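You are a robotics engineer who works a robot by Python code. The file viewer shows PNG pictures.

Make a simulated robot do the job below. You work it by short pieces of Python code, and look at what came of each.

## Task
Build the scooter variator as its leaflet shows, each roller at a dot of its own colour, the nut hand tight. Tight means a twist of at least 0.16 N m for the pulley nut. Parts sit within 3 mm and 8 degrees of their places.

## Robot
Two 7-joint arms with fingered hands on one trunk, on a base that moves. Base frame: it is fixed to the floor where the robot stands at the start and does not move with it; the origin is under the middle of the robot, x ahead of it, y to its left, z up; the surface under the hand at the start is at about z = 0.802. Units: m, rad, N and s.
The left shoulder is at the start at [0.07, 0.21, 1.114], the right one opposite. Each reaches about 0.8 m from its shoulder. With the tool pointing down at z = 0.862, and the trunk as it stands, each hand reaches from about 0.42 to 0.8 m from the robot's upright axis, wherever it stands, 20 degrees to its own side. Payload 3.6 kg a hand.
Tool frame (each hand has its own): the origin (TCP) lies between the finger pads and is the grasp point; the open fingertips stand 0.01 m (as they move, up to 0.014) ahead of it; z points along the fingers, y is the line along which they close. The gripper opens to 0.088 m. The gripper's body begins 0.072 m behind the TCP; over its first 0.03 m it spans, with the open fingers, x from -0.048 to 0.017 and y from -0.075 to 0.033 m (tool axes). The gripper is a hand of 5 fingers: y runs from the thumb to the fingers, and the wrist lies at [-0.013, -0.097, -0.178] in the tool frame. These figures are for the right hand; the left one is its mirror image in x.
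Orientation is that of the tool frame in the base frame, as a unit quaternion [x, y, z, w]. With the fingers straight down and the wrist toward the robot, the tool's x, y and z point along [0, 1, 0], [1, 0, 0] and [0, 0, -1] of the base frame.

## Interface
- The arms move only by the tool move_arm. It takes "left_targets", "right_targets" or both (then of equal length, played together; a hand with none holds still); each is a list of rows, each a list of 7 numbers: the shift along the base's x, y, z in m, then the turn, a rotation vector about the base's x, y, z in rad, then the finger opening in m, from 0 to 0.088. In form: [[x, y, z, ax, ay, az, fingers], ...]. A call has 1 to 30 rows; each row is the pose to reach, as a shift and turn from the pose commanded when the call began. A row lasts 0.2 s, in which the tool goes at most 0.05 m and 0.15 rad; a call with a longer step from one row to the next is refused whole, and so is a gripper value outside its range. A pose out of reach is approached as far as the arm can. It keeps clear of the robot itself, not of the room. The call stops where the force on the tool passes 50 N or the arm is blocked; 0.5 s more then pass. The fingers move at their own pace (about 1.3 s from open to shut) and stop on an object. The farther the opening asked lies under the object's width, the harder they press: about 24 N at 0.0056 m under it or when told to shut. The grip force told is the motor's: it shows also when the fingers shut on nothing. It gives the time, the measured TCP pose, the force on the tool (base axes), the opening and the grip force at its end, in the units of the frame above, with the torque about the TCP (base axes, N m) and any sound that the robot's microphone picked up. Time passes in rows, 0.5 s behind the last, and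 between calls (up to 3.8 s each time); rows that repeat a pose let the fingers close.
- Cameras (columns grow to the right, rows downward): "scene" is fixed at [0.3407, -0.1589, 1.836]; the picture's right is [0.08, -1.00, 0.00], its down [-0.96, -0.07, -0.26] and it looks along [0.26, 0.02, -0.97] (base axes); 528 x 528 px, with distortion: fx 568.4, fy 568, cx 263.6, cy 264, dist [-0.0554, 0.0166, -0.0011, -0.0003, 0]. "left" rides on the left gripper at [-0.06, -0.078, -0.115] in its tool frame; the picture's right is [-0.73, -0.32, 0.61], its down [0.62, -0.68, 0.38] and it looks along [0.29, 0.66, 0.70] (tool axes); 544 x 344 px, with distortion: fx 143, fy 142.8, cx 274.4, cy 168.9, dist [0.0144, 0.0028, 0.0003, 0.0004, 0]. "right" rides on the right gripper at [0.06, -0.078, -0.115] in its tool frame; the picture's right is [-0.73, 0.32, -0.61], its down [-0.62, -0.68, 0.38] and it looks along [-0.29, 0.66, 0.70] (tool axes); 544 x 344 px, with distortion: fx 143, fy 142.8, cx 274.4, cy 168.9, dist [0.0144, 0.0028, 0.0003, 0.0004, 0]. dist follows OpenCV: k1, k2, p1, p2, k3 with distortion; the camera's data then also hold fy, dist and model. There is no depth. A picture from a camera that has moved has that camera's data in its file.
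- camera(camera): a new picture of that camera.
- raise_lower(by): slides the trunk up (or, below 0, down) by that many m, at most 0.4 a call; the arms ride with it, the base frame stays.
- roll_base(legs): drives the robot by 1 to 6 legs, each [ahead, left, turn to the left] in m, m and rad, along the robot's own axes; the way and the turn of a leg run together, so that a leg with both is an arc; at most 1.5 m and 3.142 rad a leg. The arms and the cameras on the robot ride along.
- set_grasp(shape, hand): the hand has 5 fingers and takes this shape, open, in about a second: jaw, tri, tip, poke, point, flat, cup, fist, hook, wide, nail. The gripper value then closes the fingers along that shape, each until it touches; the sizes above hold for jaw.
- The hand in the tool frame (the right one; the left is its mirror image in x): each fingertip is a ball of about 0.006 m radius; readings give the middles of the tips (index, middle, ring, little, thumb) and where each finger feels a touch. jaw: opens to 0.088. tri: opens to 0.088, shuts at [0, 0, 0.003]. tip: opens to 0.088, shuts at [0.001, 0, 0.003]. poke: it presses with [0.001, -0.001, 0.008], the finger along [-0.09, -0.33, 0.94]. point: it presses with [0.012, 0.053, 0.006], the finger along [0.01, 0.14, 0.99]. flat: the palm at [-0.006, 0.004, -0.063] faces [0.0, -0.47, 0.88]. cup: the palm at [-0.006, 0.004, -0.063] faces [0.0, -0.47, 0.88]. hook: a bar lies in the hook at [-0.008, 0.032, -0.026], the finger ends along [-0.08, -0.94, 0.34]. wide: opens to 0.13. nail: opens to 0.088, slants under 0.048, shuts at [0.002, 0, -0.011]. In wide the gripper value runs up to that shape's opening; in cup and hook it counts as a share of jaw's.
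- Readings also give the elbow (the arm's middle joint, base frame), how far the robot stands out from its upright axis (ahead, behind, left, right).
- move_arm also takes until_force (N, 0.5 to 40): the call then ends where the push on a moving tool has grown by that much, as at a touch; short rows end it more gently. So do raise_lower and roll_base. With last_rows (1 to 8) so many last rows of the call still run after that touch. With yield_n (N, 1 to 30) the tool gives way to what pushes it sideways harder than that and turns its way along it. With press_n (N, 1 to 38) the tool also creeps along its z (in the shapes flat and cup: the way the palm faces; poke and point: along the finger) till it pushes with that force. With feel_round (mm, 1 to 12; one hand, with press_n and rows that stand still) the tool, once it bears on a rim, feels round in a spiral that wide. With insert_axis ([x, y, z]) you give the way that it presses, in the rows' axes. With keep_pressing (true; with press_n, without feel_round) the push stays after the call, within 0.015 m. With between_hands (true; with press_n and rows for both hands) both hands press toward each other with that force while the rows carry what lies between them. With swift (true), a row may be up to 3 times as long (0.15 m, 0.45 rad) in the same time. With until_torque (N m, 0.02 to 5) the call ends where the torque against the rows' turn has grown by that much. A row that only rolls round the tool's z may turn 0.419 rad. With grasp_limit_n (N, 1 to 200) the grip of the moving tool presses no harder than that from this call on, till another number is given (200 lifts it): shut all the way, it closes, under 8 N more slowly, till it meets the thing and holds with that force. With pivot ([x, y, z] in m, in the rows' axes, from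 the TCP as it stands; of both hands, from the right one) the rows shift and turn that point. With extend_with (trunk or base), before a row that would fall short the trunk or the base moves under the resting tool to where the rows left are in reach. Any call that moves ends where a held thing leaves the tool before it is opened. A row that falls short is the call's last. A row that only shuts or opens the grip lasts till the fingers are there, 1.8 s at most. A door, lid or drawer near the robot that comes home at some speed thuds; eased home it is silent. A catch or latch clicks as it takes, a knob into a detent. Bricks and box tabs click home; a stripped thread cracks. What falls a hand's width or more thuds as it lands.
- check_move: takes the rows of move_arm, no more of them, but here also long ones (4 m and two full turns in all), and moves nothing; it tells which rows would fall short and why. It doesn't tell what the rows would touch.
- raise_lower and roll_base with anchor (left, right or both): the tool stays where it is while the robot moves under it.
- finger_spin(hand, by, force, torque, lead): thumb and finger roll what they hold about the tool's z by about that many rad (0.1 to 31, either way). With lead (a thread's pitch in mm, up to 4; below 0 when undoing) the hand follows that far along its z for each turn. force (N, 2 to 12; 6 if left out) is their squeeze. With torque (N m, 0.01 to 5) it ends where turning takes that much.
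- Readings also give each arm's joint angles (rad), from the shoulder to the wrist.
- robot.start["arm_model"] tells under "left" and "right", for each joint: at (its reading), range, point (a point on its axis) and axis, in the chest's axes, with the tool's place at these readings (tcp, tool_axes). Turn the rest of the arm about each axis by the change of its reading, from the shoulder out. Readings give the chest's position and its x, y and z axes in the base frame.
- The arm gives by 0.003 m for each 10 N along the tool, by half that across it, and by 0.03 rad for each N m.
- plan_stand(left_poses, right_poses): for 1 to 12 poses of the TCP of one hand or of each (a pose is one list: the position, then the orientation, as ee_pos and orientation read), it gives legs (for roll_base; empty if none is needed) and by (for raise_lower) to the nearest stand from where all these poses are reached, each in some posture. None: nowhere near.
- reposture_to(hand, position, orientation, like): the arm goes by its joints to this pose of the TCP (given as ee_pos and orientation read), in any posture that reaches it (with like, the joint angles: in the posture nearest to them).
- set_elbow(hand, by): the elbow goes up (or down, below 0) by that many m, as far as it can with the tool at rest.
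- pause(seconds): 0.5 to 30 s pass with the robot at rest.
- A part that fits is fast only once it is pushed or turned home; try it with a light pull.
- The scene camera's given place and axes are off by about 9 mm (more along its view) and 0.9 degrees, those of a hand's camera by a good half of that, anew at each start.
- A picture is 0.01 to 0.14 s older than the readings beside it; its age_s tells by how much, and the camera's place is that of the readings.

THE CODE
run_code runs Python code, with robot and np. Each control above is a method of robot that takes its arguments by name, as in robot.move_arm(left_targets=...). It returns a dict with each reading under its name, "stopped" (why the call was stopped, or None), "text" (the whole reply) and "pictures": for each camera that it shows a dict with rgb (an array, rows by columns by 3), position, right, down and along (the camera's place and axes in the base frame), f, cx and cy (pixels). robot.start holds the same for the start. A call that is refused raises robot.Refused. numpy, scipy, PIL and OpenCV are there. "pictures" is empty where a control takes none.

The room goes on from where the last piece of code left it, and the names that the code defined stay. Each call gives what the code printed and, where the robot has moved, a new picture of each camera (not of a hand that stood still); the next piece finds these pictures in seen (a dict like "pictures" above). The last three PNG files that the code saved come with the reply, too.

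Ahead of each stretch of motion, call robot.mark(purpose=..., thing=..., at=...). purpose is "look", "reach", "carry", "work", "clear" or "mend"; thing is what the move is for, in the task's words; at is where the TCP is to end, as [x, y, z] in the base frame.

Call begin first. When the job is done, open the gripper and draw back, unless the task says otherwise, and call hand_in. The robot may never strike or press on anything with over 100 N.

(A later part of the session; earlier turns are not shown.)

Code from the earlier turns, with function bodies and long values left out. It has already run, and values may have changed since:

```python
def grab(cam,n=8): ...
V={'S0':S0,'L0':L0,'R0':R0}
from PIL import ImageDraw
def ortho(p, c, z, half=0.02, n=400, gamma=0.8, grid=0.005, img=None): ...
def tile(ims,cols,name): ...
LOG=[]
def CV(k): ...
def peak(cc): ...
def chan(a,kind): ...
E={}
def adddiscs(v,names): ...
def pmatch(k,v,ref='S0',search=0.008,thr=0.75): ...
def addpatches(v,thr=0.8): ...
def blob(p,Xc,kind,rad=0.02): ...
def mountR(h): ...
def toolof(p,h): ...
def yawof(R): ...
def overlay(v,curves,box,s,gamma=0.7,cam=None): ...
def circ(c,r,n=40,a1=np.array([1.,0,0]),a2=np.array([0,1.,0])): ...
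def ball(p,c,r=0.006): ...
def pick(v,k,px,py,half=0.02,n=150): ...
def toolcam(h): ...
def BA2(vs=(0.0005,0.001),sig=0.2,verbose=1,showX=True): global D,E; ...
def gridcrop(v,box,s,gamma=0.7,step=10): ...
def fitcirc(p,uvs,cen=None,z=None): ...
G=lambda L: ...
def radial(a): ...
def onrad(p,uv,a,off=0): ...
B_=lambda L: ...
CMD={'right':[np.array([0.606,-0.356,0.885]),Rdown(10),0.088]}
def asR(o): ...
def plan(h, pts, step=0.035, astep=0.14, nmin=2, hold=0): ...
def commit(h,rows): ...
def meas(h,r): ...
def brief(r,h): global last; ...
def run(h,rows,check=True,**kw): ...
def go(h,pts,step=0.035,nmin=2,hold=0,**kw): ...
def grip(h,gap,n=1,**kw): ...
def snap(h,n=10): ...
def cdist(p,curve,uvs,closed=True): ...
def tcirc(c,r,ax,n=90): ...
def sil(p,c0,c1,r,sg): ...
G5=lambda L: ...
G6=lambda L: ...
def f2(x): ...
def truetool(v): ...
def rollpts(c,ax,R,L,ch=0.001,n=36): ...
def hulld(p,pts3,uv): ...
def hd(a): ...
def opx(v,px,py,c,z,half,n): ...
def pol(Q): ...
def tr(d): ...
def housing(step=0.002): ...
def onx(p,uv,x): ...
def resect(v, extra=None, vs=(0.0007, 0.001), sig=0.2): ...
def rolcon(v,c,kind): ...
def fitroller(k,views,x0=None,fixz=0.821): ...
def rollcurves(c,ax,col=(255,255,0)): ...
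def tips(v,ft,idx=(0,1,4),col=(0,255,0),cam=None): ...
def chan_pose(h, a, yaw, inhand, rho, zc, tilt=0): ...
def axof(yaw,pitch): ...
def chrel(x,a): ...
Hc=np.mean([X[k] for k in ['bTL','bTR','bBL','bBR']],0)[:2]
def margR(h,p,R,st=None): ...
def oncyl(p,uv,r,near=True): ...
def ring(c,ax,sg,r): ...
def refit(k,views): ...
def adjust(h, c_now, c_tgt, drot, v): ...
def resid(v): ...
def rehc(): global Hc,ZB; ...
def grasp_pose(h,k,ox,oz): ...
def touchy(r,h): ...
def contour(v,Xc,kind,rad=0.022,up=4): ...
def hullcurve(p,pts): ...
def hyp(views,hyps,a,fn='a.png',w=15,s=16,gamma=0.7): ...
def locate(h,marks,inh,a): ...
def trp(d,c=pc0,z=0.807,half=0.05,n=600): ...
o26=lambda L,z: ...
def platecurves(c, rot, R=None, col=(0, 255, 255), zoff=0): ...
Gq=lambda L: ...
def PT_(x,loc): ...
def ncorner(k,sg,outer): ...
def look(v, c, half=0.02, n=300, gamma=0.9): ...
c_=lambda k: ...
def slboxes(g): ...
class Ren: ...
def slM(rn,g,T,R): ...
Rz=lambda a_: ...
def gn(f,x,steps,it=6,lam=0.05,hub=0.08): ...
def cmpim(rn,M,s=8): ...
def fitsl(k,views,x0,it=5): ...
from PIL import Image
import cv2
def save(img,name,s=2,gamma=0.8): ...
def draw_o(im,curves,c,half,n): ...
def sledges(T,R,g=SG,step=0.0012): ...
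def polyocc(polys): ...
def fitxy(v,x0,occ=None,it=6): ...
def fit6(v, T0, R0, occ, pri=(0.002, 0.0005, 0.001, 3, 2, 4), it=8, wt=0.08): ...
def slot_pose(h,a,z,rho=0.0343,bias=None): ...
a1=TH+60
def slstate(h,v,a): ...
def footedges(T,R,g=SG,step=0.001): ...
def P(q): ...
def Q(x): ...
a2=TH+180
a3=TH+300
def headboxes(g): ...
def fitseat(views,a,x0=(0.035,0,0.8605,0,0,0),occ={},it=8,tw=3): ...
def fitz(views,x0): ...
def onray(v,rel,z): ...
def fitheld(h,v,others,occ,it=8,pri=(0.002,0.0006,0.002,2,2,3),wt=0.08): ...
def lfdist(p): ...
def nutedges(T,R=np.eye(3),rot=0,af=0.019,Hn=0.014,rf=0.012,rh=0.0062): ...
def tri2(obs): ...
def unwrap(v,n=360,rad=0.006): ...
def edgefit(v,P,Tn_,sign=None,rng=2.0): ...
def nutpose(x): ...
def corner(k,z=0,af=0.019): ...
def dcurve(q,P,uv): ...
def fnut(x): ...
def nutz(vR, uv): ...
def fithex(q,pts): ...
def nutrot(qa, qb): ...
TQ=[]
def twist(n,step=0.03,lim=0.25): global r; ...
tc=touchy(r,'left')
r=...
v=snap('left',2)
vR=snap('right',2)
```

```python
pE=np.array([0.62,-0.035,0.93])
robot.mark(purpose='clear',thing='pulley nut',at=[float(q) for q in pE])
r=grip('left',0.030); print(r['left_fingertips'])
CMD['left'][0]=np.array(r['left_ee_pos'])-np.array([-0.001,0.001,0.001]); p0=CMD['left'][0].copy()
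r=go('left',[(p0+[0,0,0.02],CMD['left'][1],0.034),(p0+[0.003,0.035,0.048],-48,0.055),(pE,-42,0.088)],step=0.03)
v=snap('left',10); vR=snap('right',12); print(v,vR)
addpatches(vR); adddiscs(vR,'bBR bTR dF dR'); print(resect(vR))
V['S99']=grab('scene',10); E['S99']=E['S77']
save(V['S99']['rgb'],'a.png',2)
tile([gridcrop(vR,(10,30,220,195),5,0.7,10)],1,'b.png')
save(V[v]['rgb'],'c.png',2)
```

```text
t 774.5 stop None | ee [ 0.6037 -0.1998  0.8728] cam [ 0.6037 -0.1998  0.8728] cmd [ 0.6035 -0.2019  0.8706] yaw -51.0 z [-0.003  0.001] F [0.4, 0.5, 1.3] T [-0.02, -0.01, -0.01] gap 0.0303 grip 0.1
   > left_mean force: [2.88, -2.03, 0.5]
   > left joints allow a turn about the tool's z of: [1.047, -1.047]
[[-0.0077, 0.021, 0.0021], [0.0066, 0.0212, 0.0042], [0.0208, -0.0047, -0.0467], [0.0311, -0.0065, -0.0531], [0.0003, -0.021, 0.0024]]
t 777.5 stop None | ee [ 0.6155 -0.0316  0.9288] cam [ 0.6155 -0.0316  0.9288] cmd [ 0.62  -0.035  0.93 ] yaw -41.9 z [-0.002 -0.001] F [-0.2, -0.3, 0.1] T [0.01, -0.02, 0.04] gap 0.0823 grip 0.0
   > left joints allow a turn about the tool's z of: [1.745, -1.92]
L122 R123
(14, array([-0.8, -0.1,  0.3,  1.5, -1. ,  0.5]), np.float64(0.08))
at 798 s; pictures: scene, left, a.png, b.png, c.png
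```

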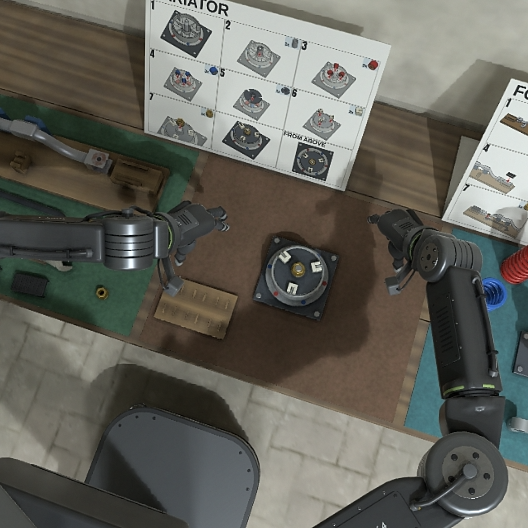

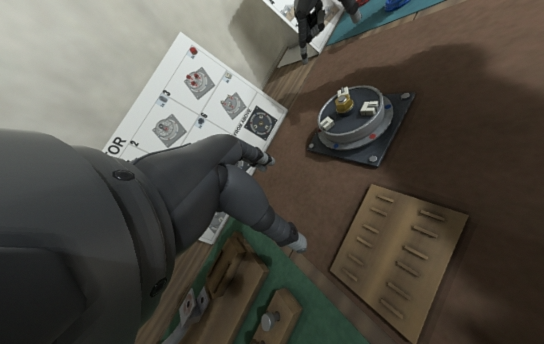

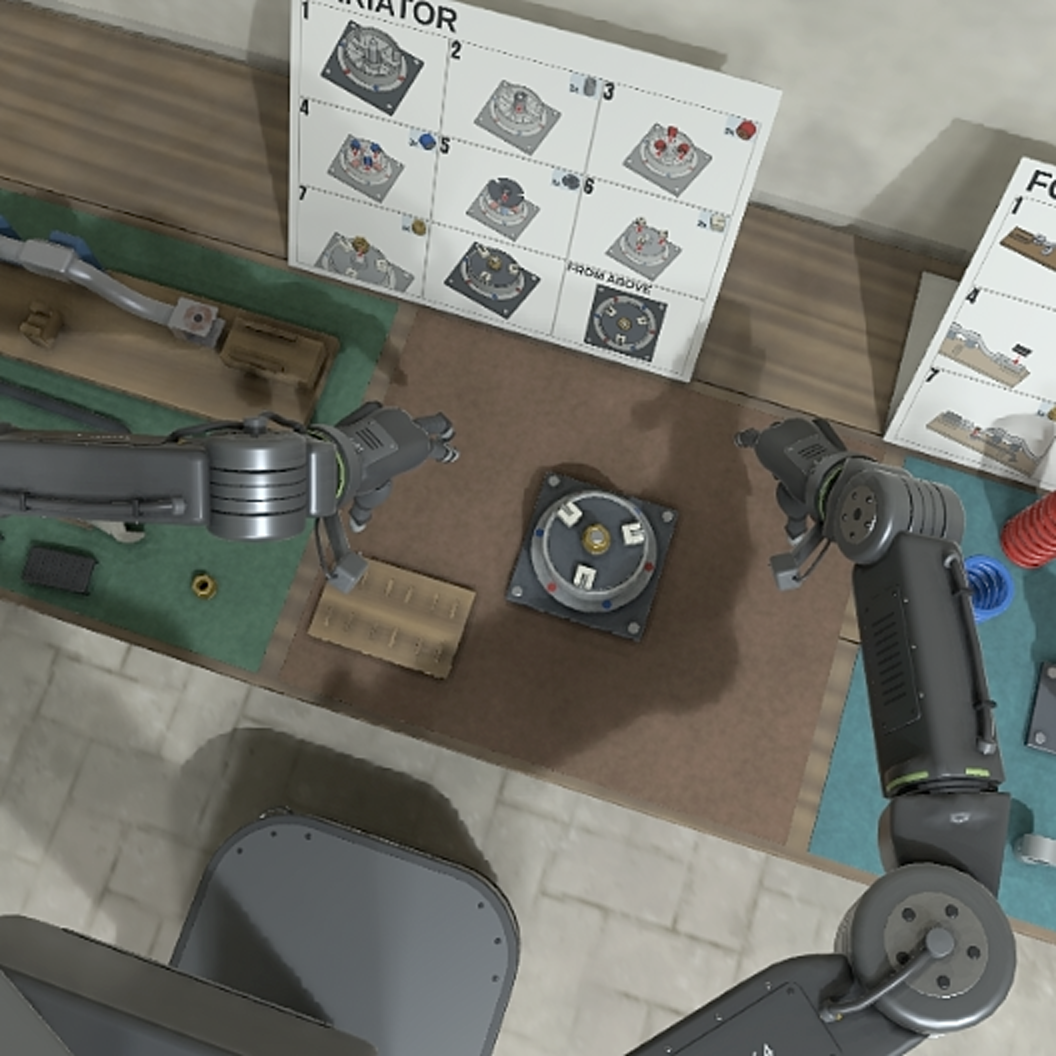

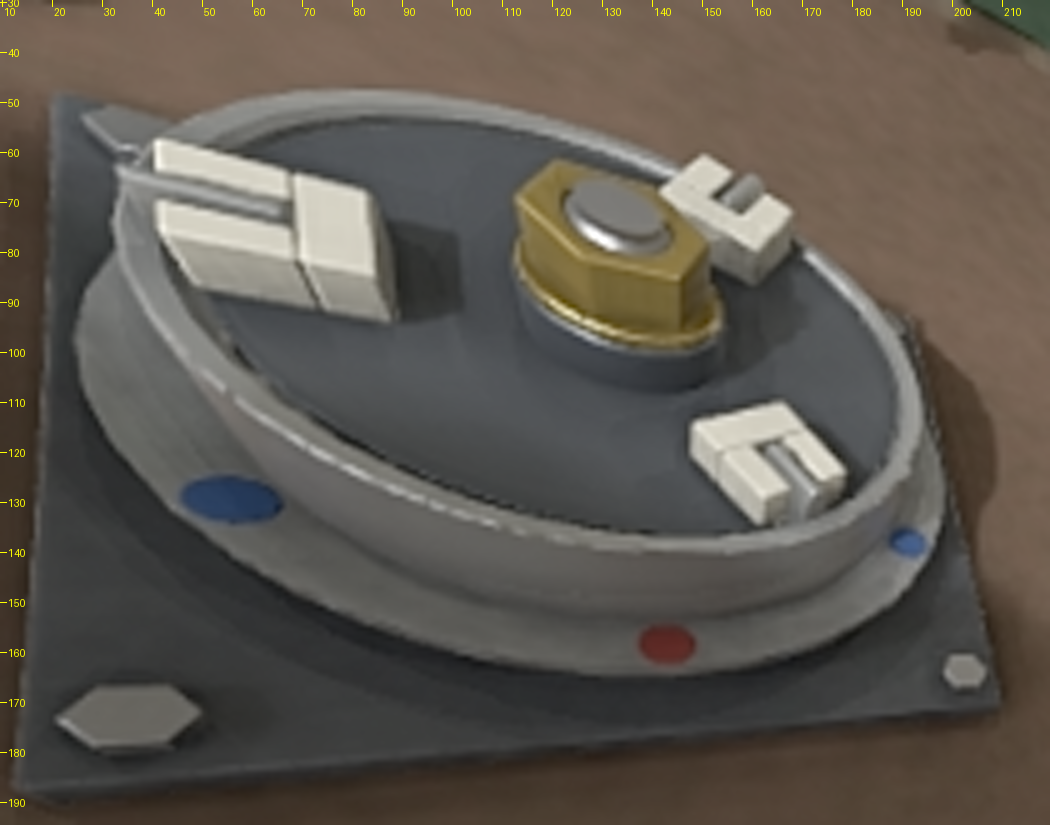

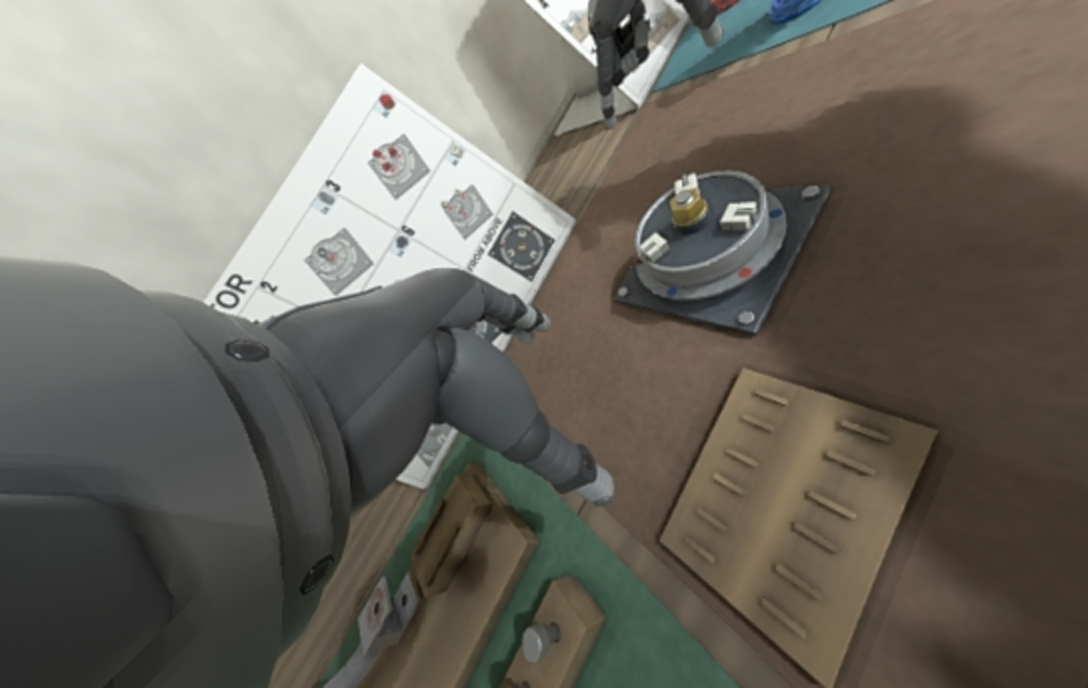

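```python
for a_ in (a1,a2,a3): fitseat(['R123','S99'],a_,x0=(0.0342,0,0.8605,0,0,0),tw=3)
ims=[]
qs=['R105','R107','R111','R113','R115','R117','R121','R123']
for q in qs:
    if q not in E: addpatches(q); adddiscs(q,'bBR bTR dF dR'); resect(q)
    ims.append(draw_o(ortho(CV(q),Hc,0.8753,0.0135,360,gamma=0.7,grid=0),nutedges(np.r_[Hc-[0.0001,0],0.8753],rot=52.8,af=0.0191)[:1],Hc,0.0135,360))
    ImageDraw.Draw(ims[-1]).text((3,3),q,fill=(255,255,0))
tile(ims,4,'a.png')
for q in qs: print(q,nutrot('R113',q))
```

```text
[34.3209 -0.1635  0.8603 -0.3484 -2.1981  0.3535] 0.075
[34.2226 -0.0888  0.8602 -1.9133  1.3047 -0.1101] 0.076
[33.5655  0.0199  0.8601  0.5632  1.8329  0.0022] 0.076
R105 (array([-0.08,  0.15,  0.11]), np.float32(0.27))
R107 (array([-0.47,  0.19,  0.19]), np.float32(0.43))
R111 (array([-5.9 ,  0.28, -0.76]), np.float32(1.21))
R113 (array([ 0., -0.,  0.]), np.float32(0.0))
R115 (array([ 0.07, -0.03, -0.16]), np.float32(0.24))
R117 (array([-0.12,  0.03,  0.01]), np.float32(0.17))
R121 (array([2.05, 0.01, 0.34]), np.float32(1.25))
R123 (array([-0.8 ,  0.19,  0.22]), np.float32(0.47))
at 798 s; pictures: a.png
```

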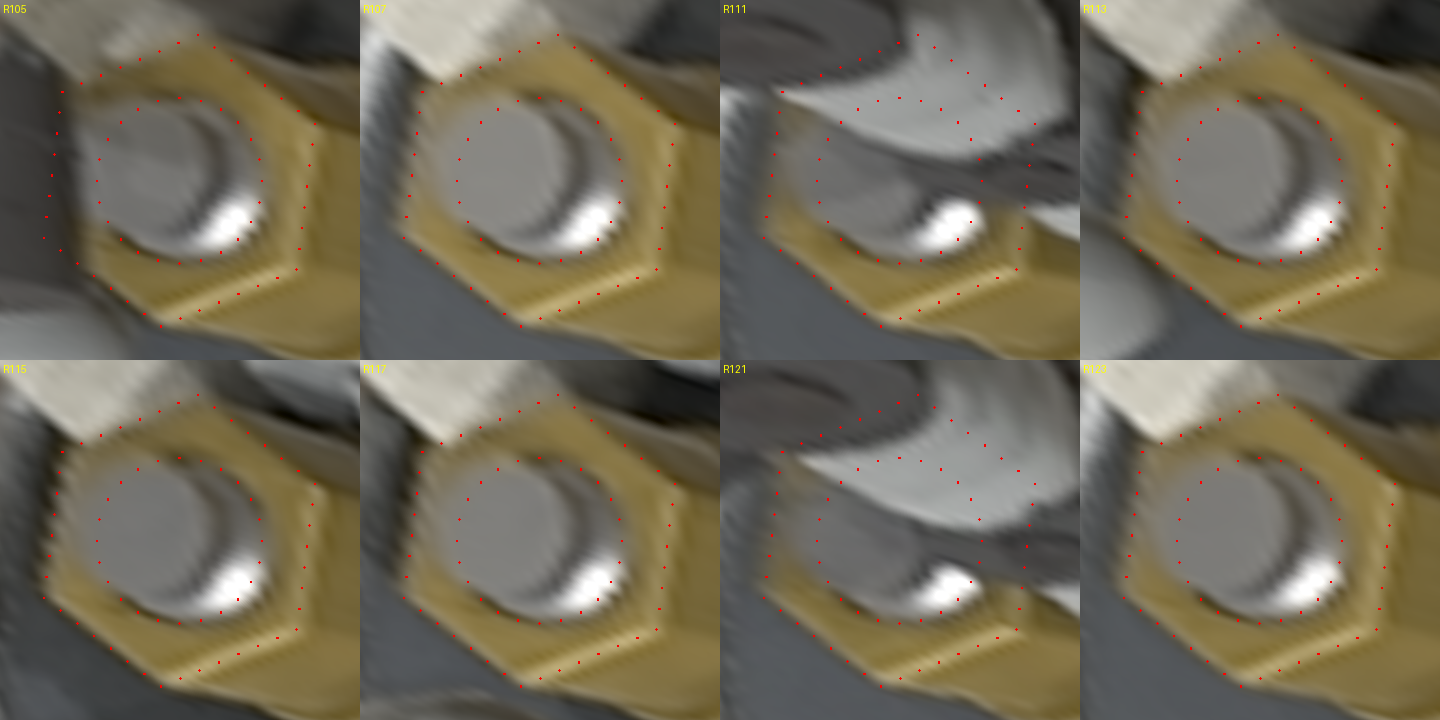

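```python
a=V['S0']['rgb']; b=V['S99']['rgb']
tile([Image.fromarray(cv2.resize(np.asarray(q).astype(np.uint8),None,fx=1.4,fy=1.4,interpolation=cv2.INTER_CUBIC)) for q in (a,b)],2,'a.png')
snd=[(q['time'],l) for q in LOG for l in q['text'].split('\n') if 'sound' in l.lower() or 'heard' in l.lower() or 'crack' in l.lower() or 'thud' in l.lower()]
print(snd)
print(max(np.linalg.norm(q[h+'_force']) for q in LOG for h in ('left','right') if h+'_force' in q))
```

```text
[]
18.150757559947742
at 798 s; pictures: a.png
```

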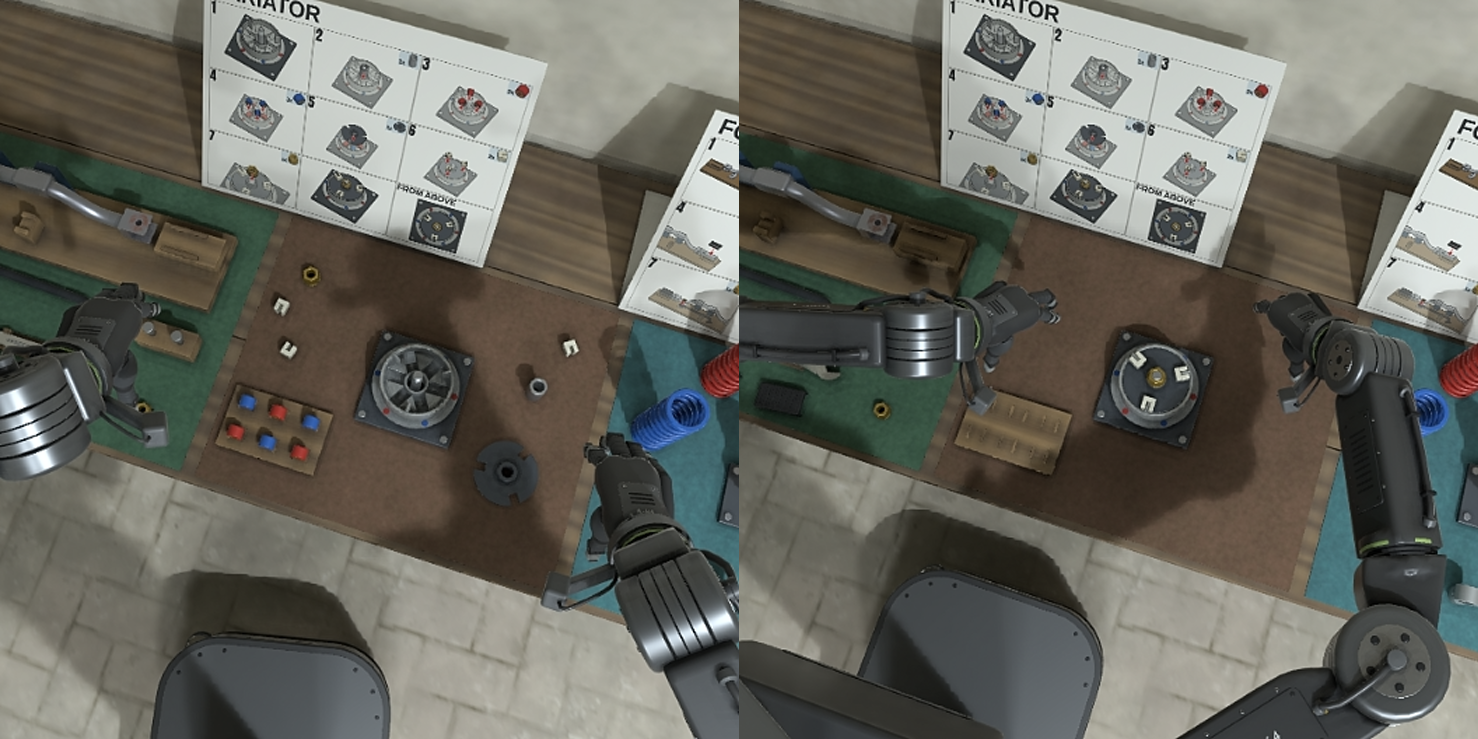

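Request:
hand_in()

```text
Handed in.
```

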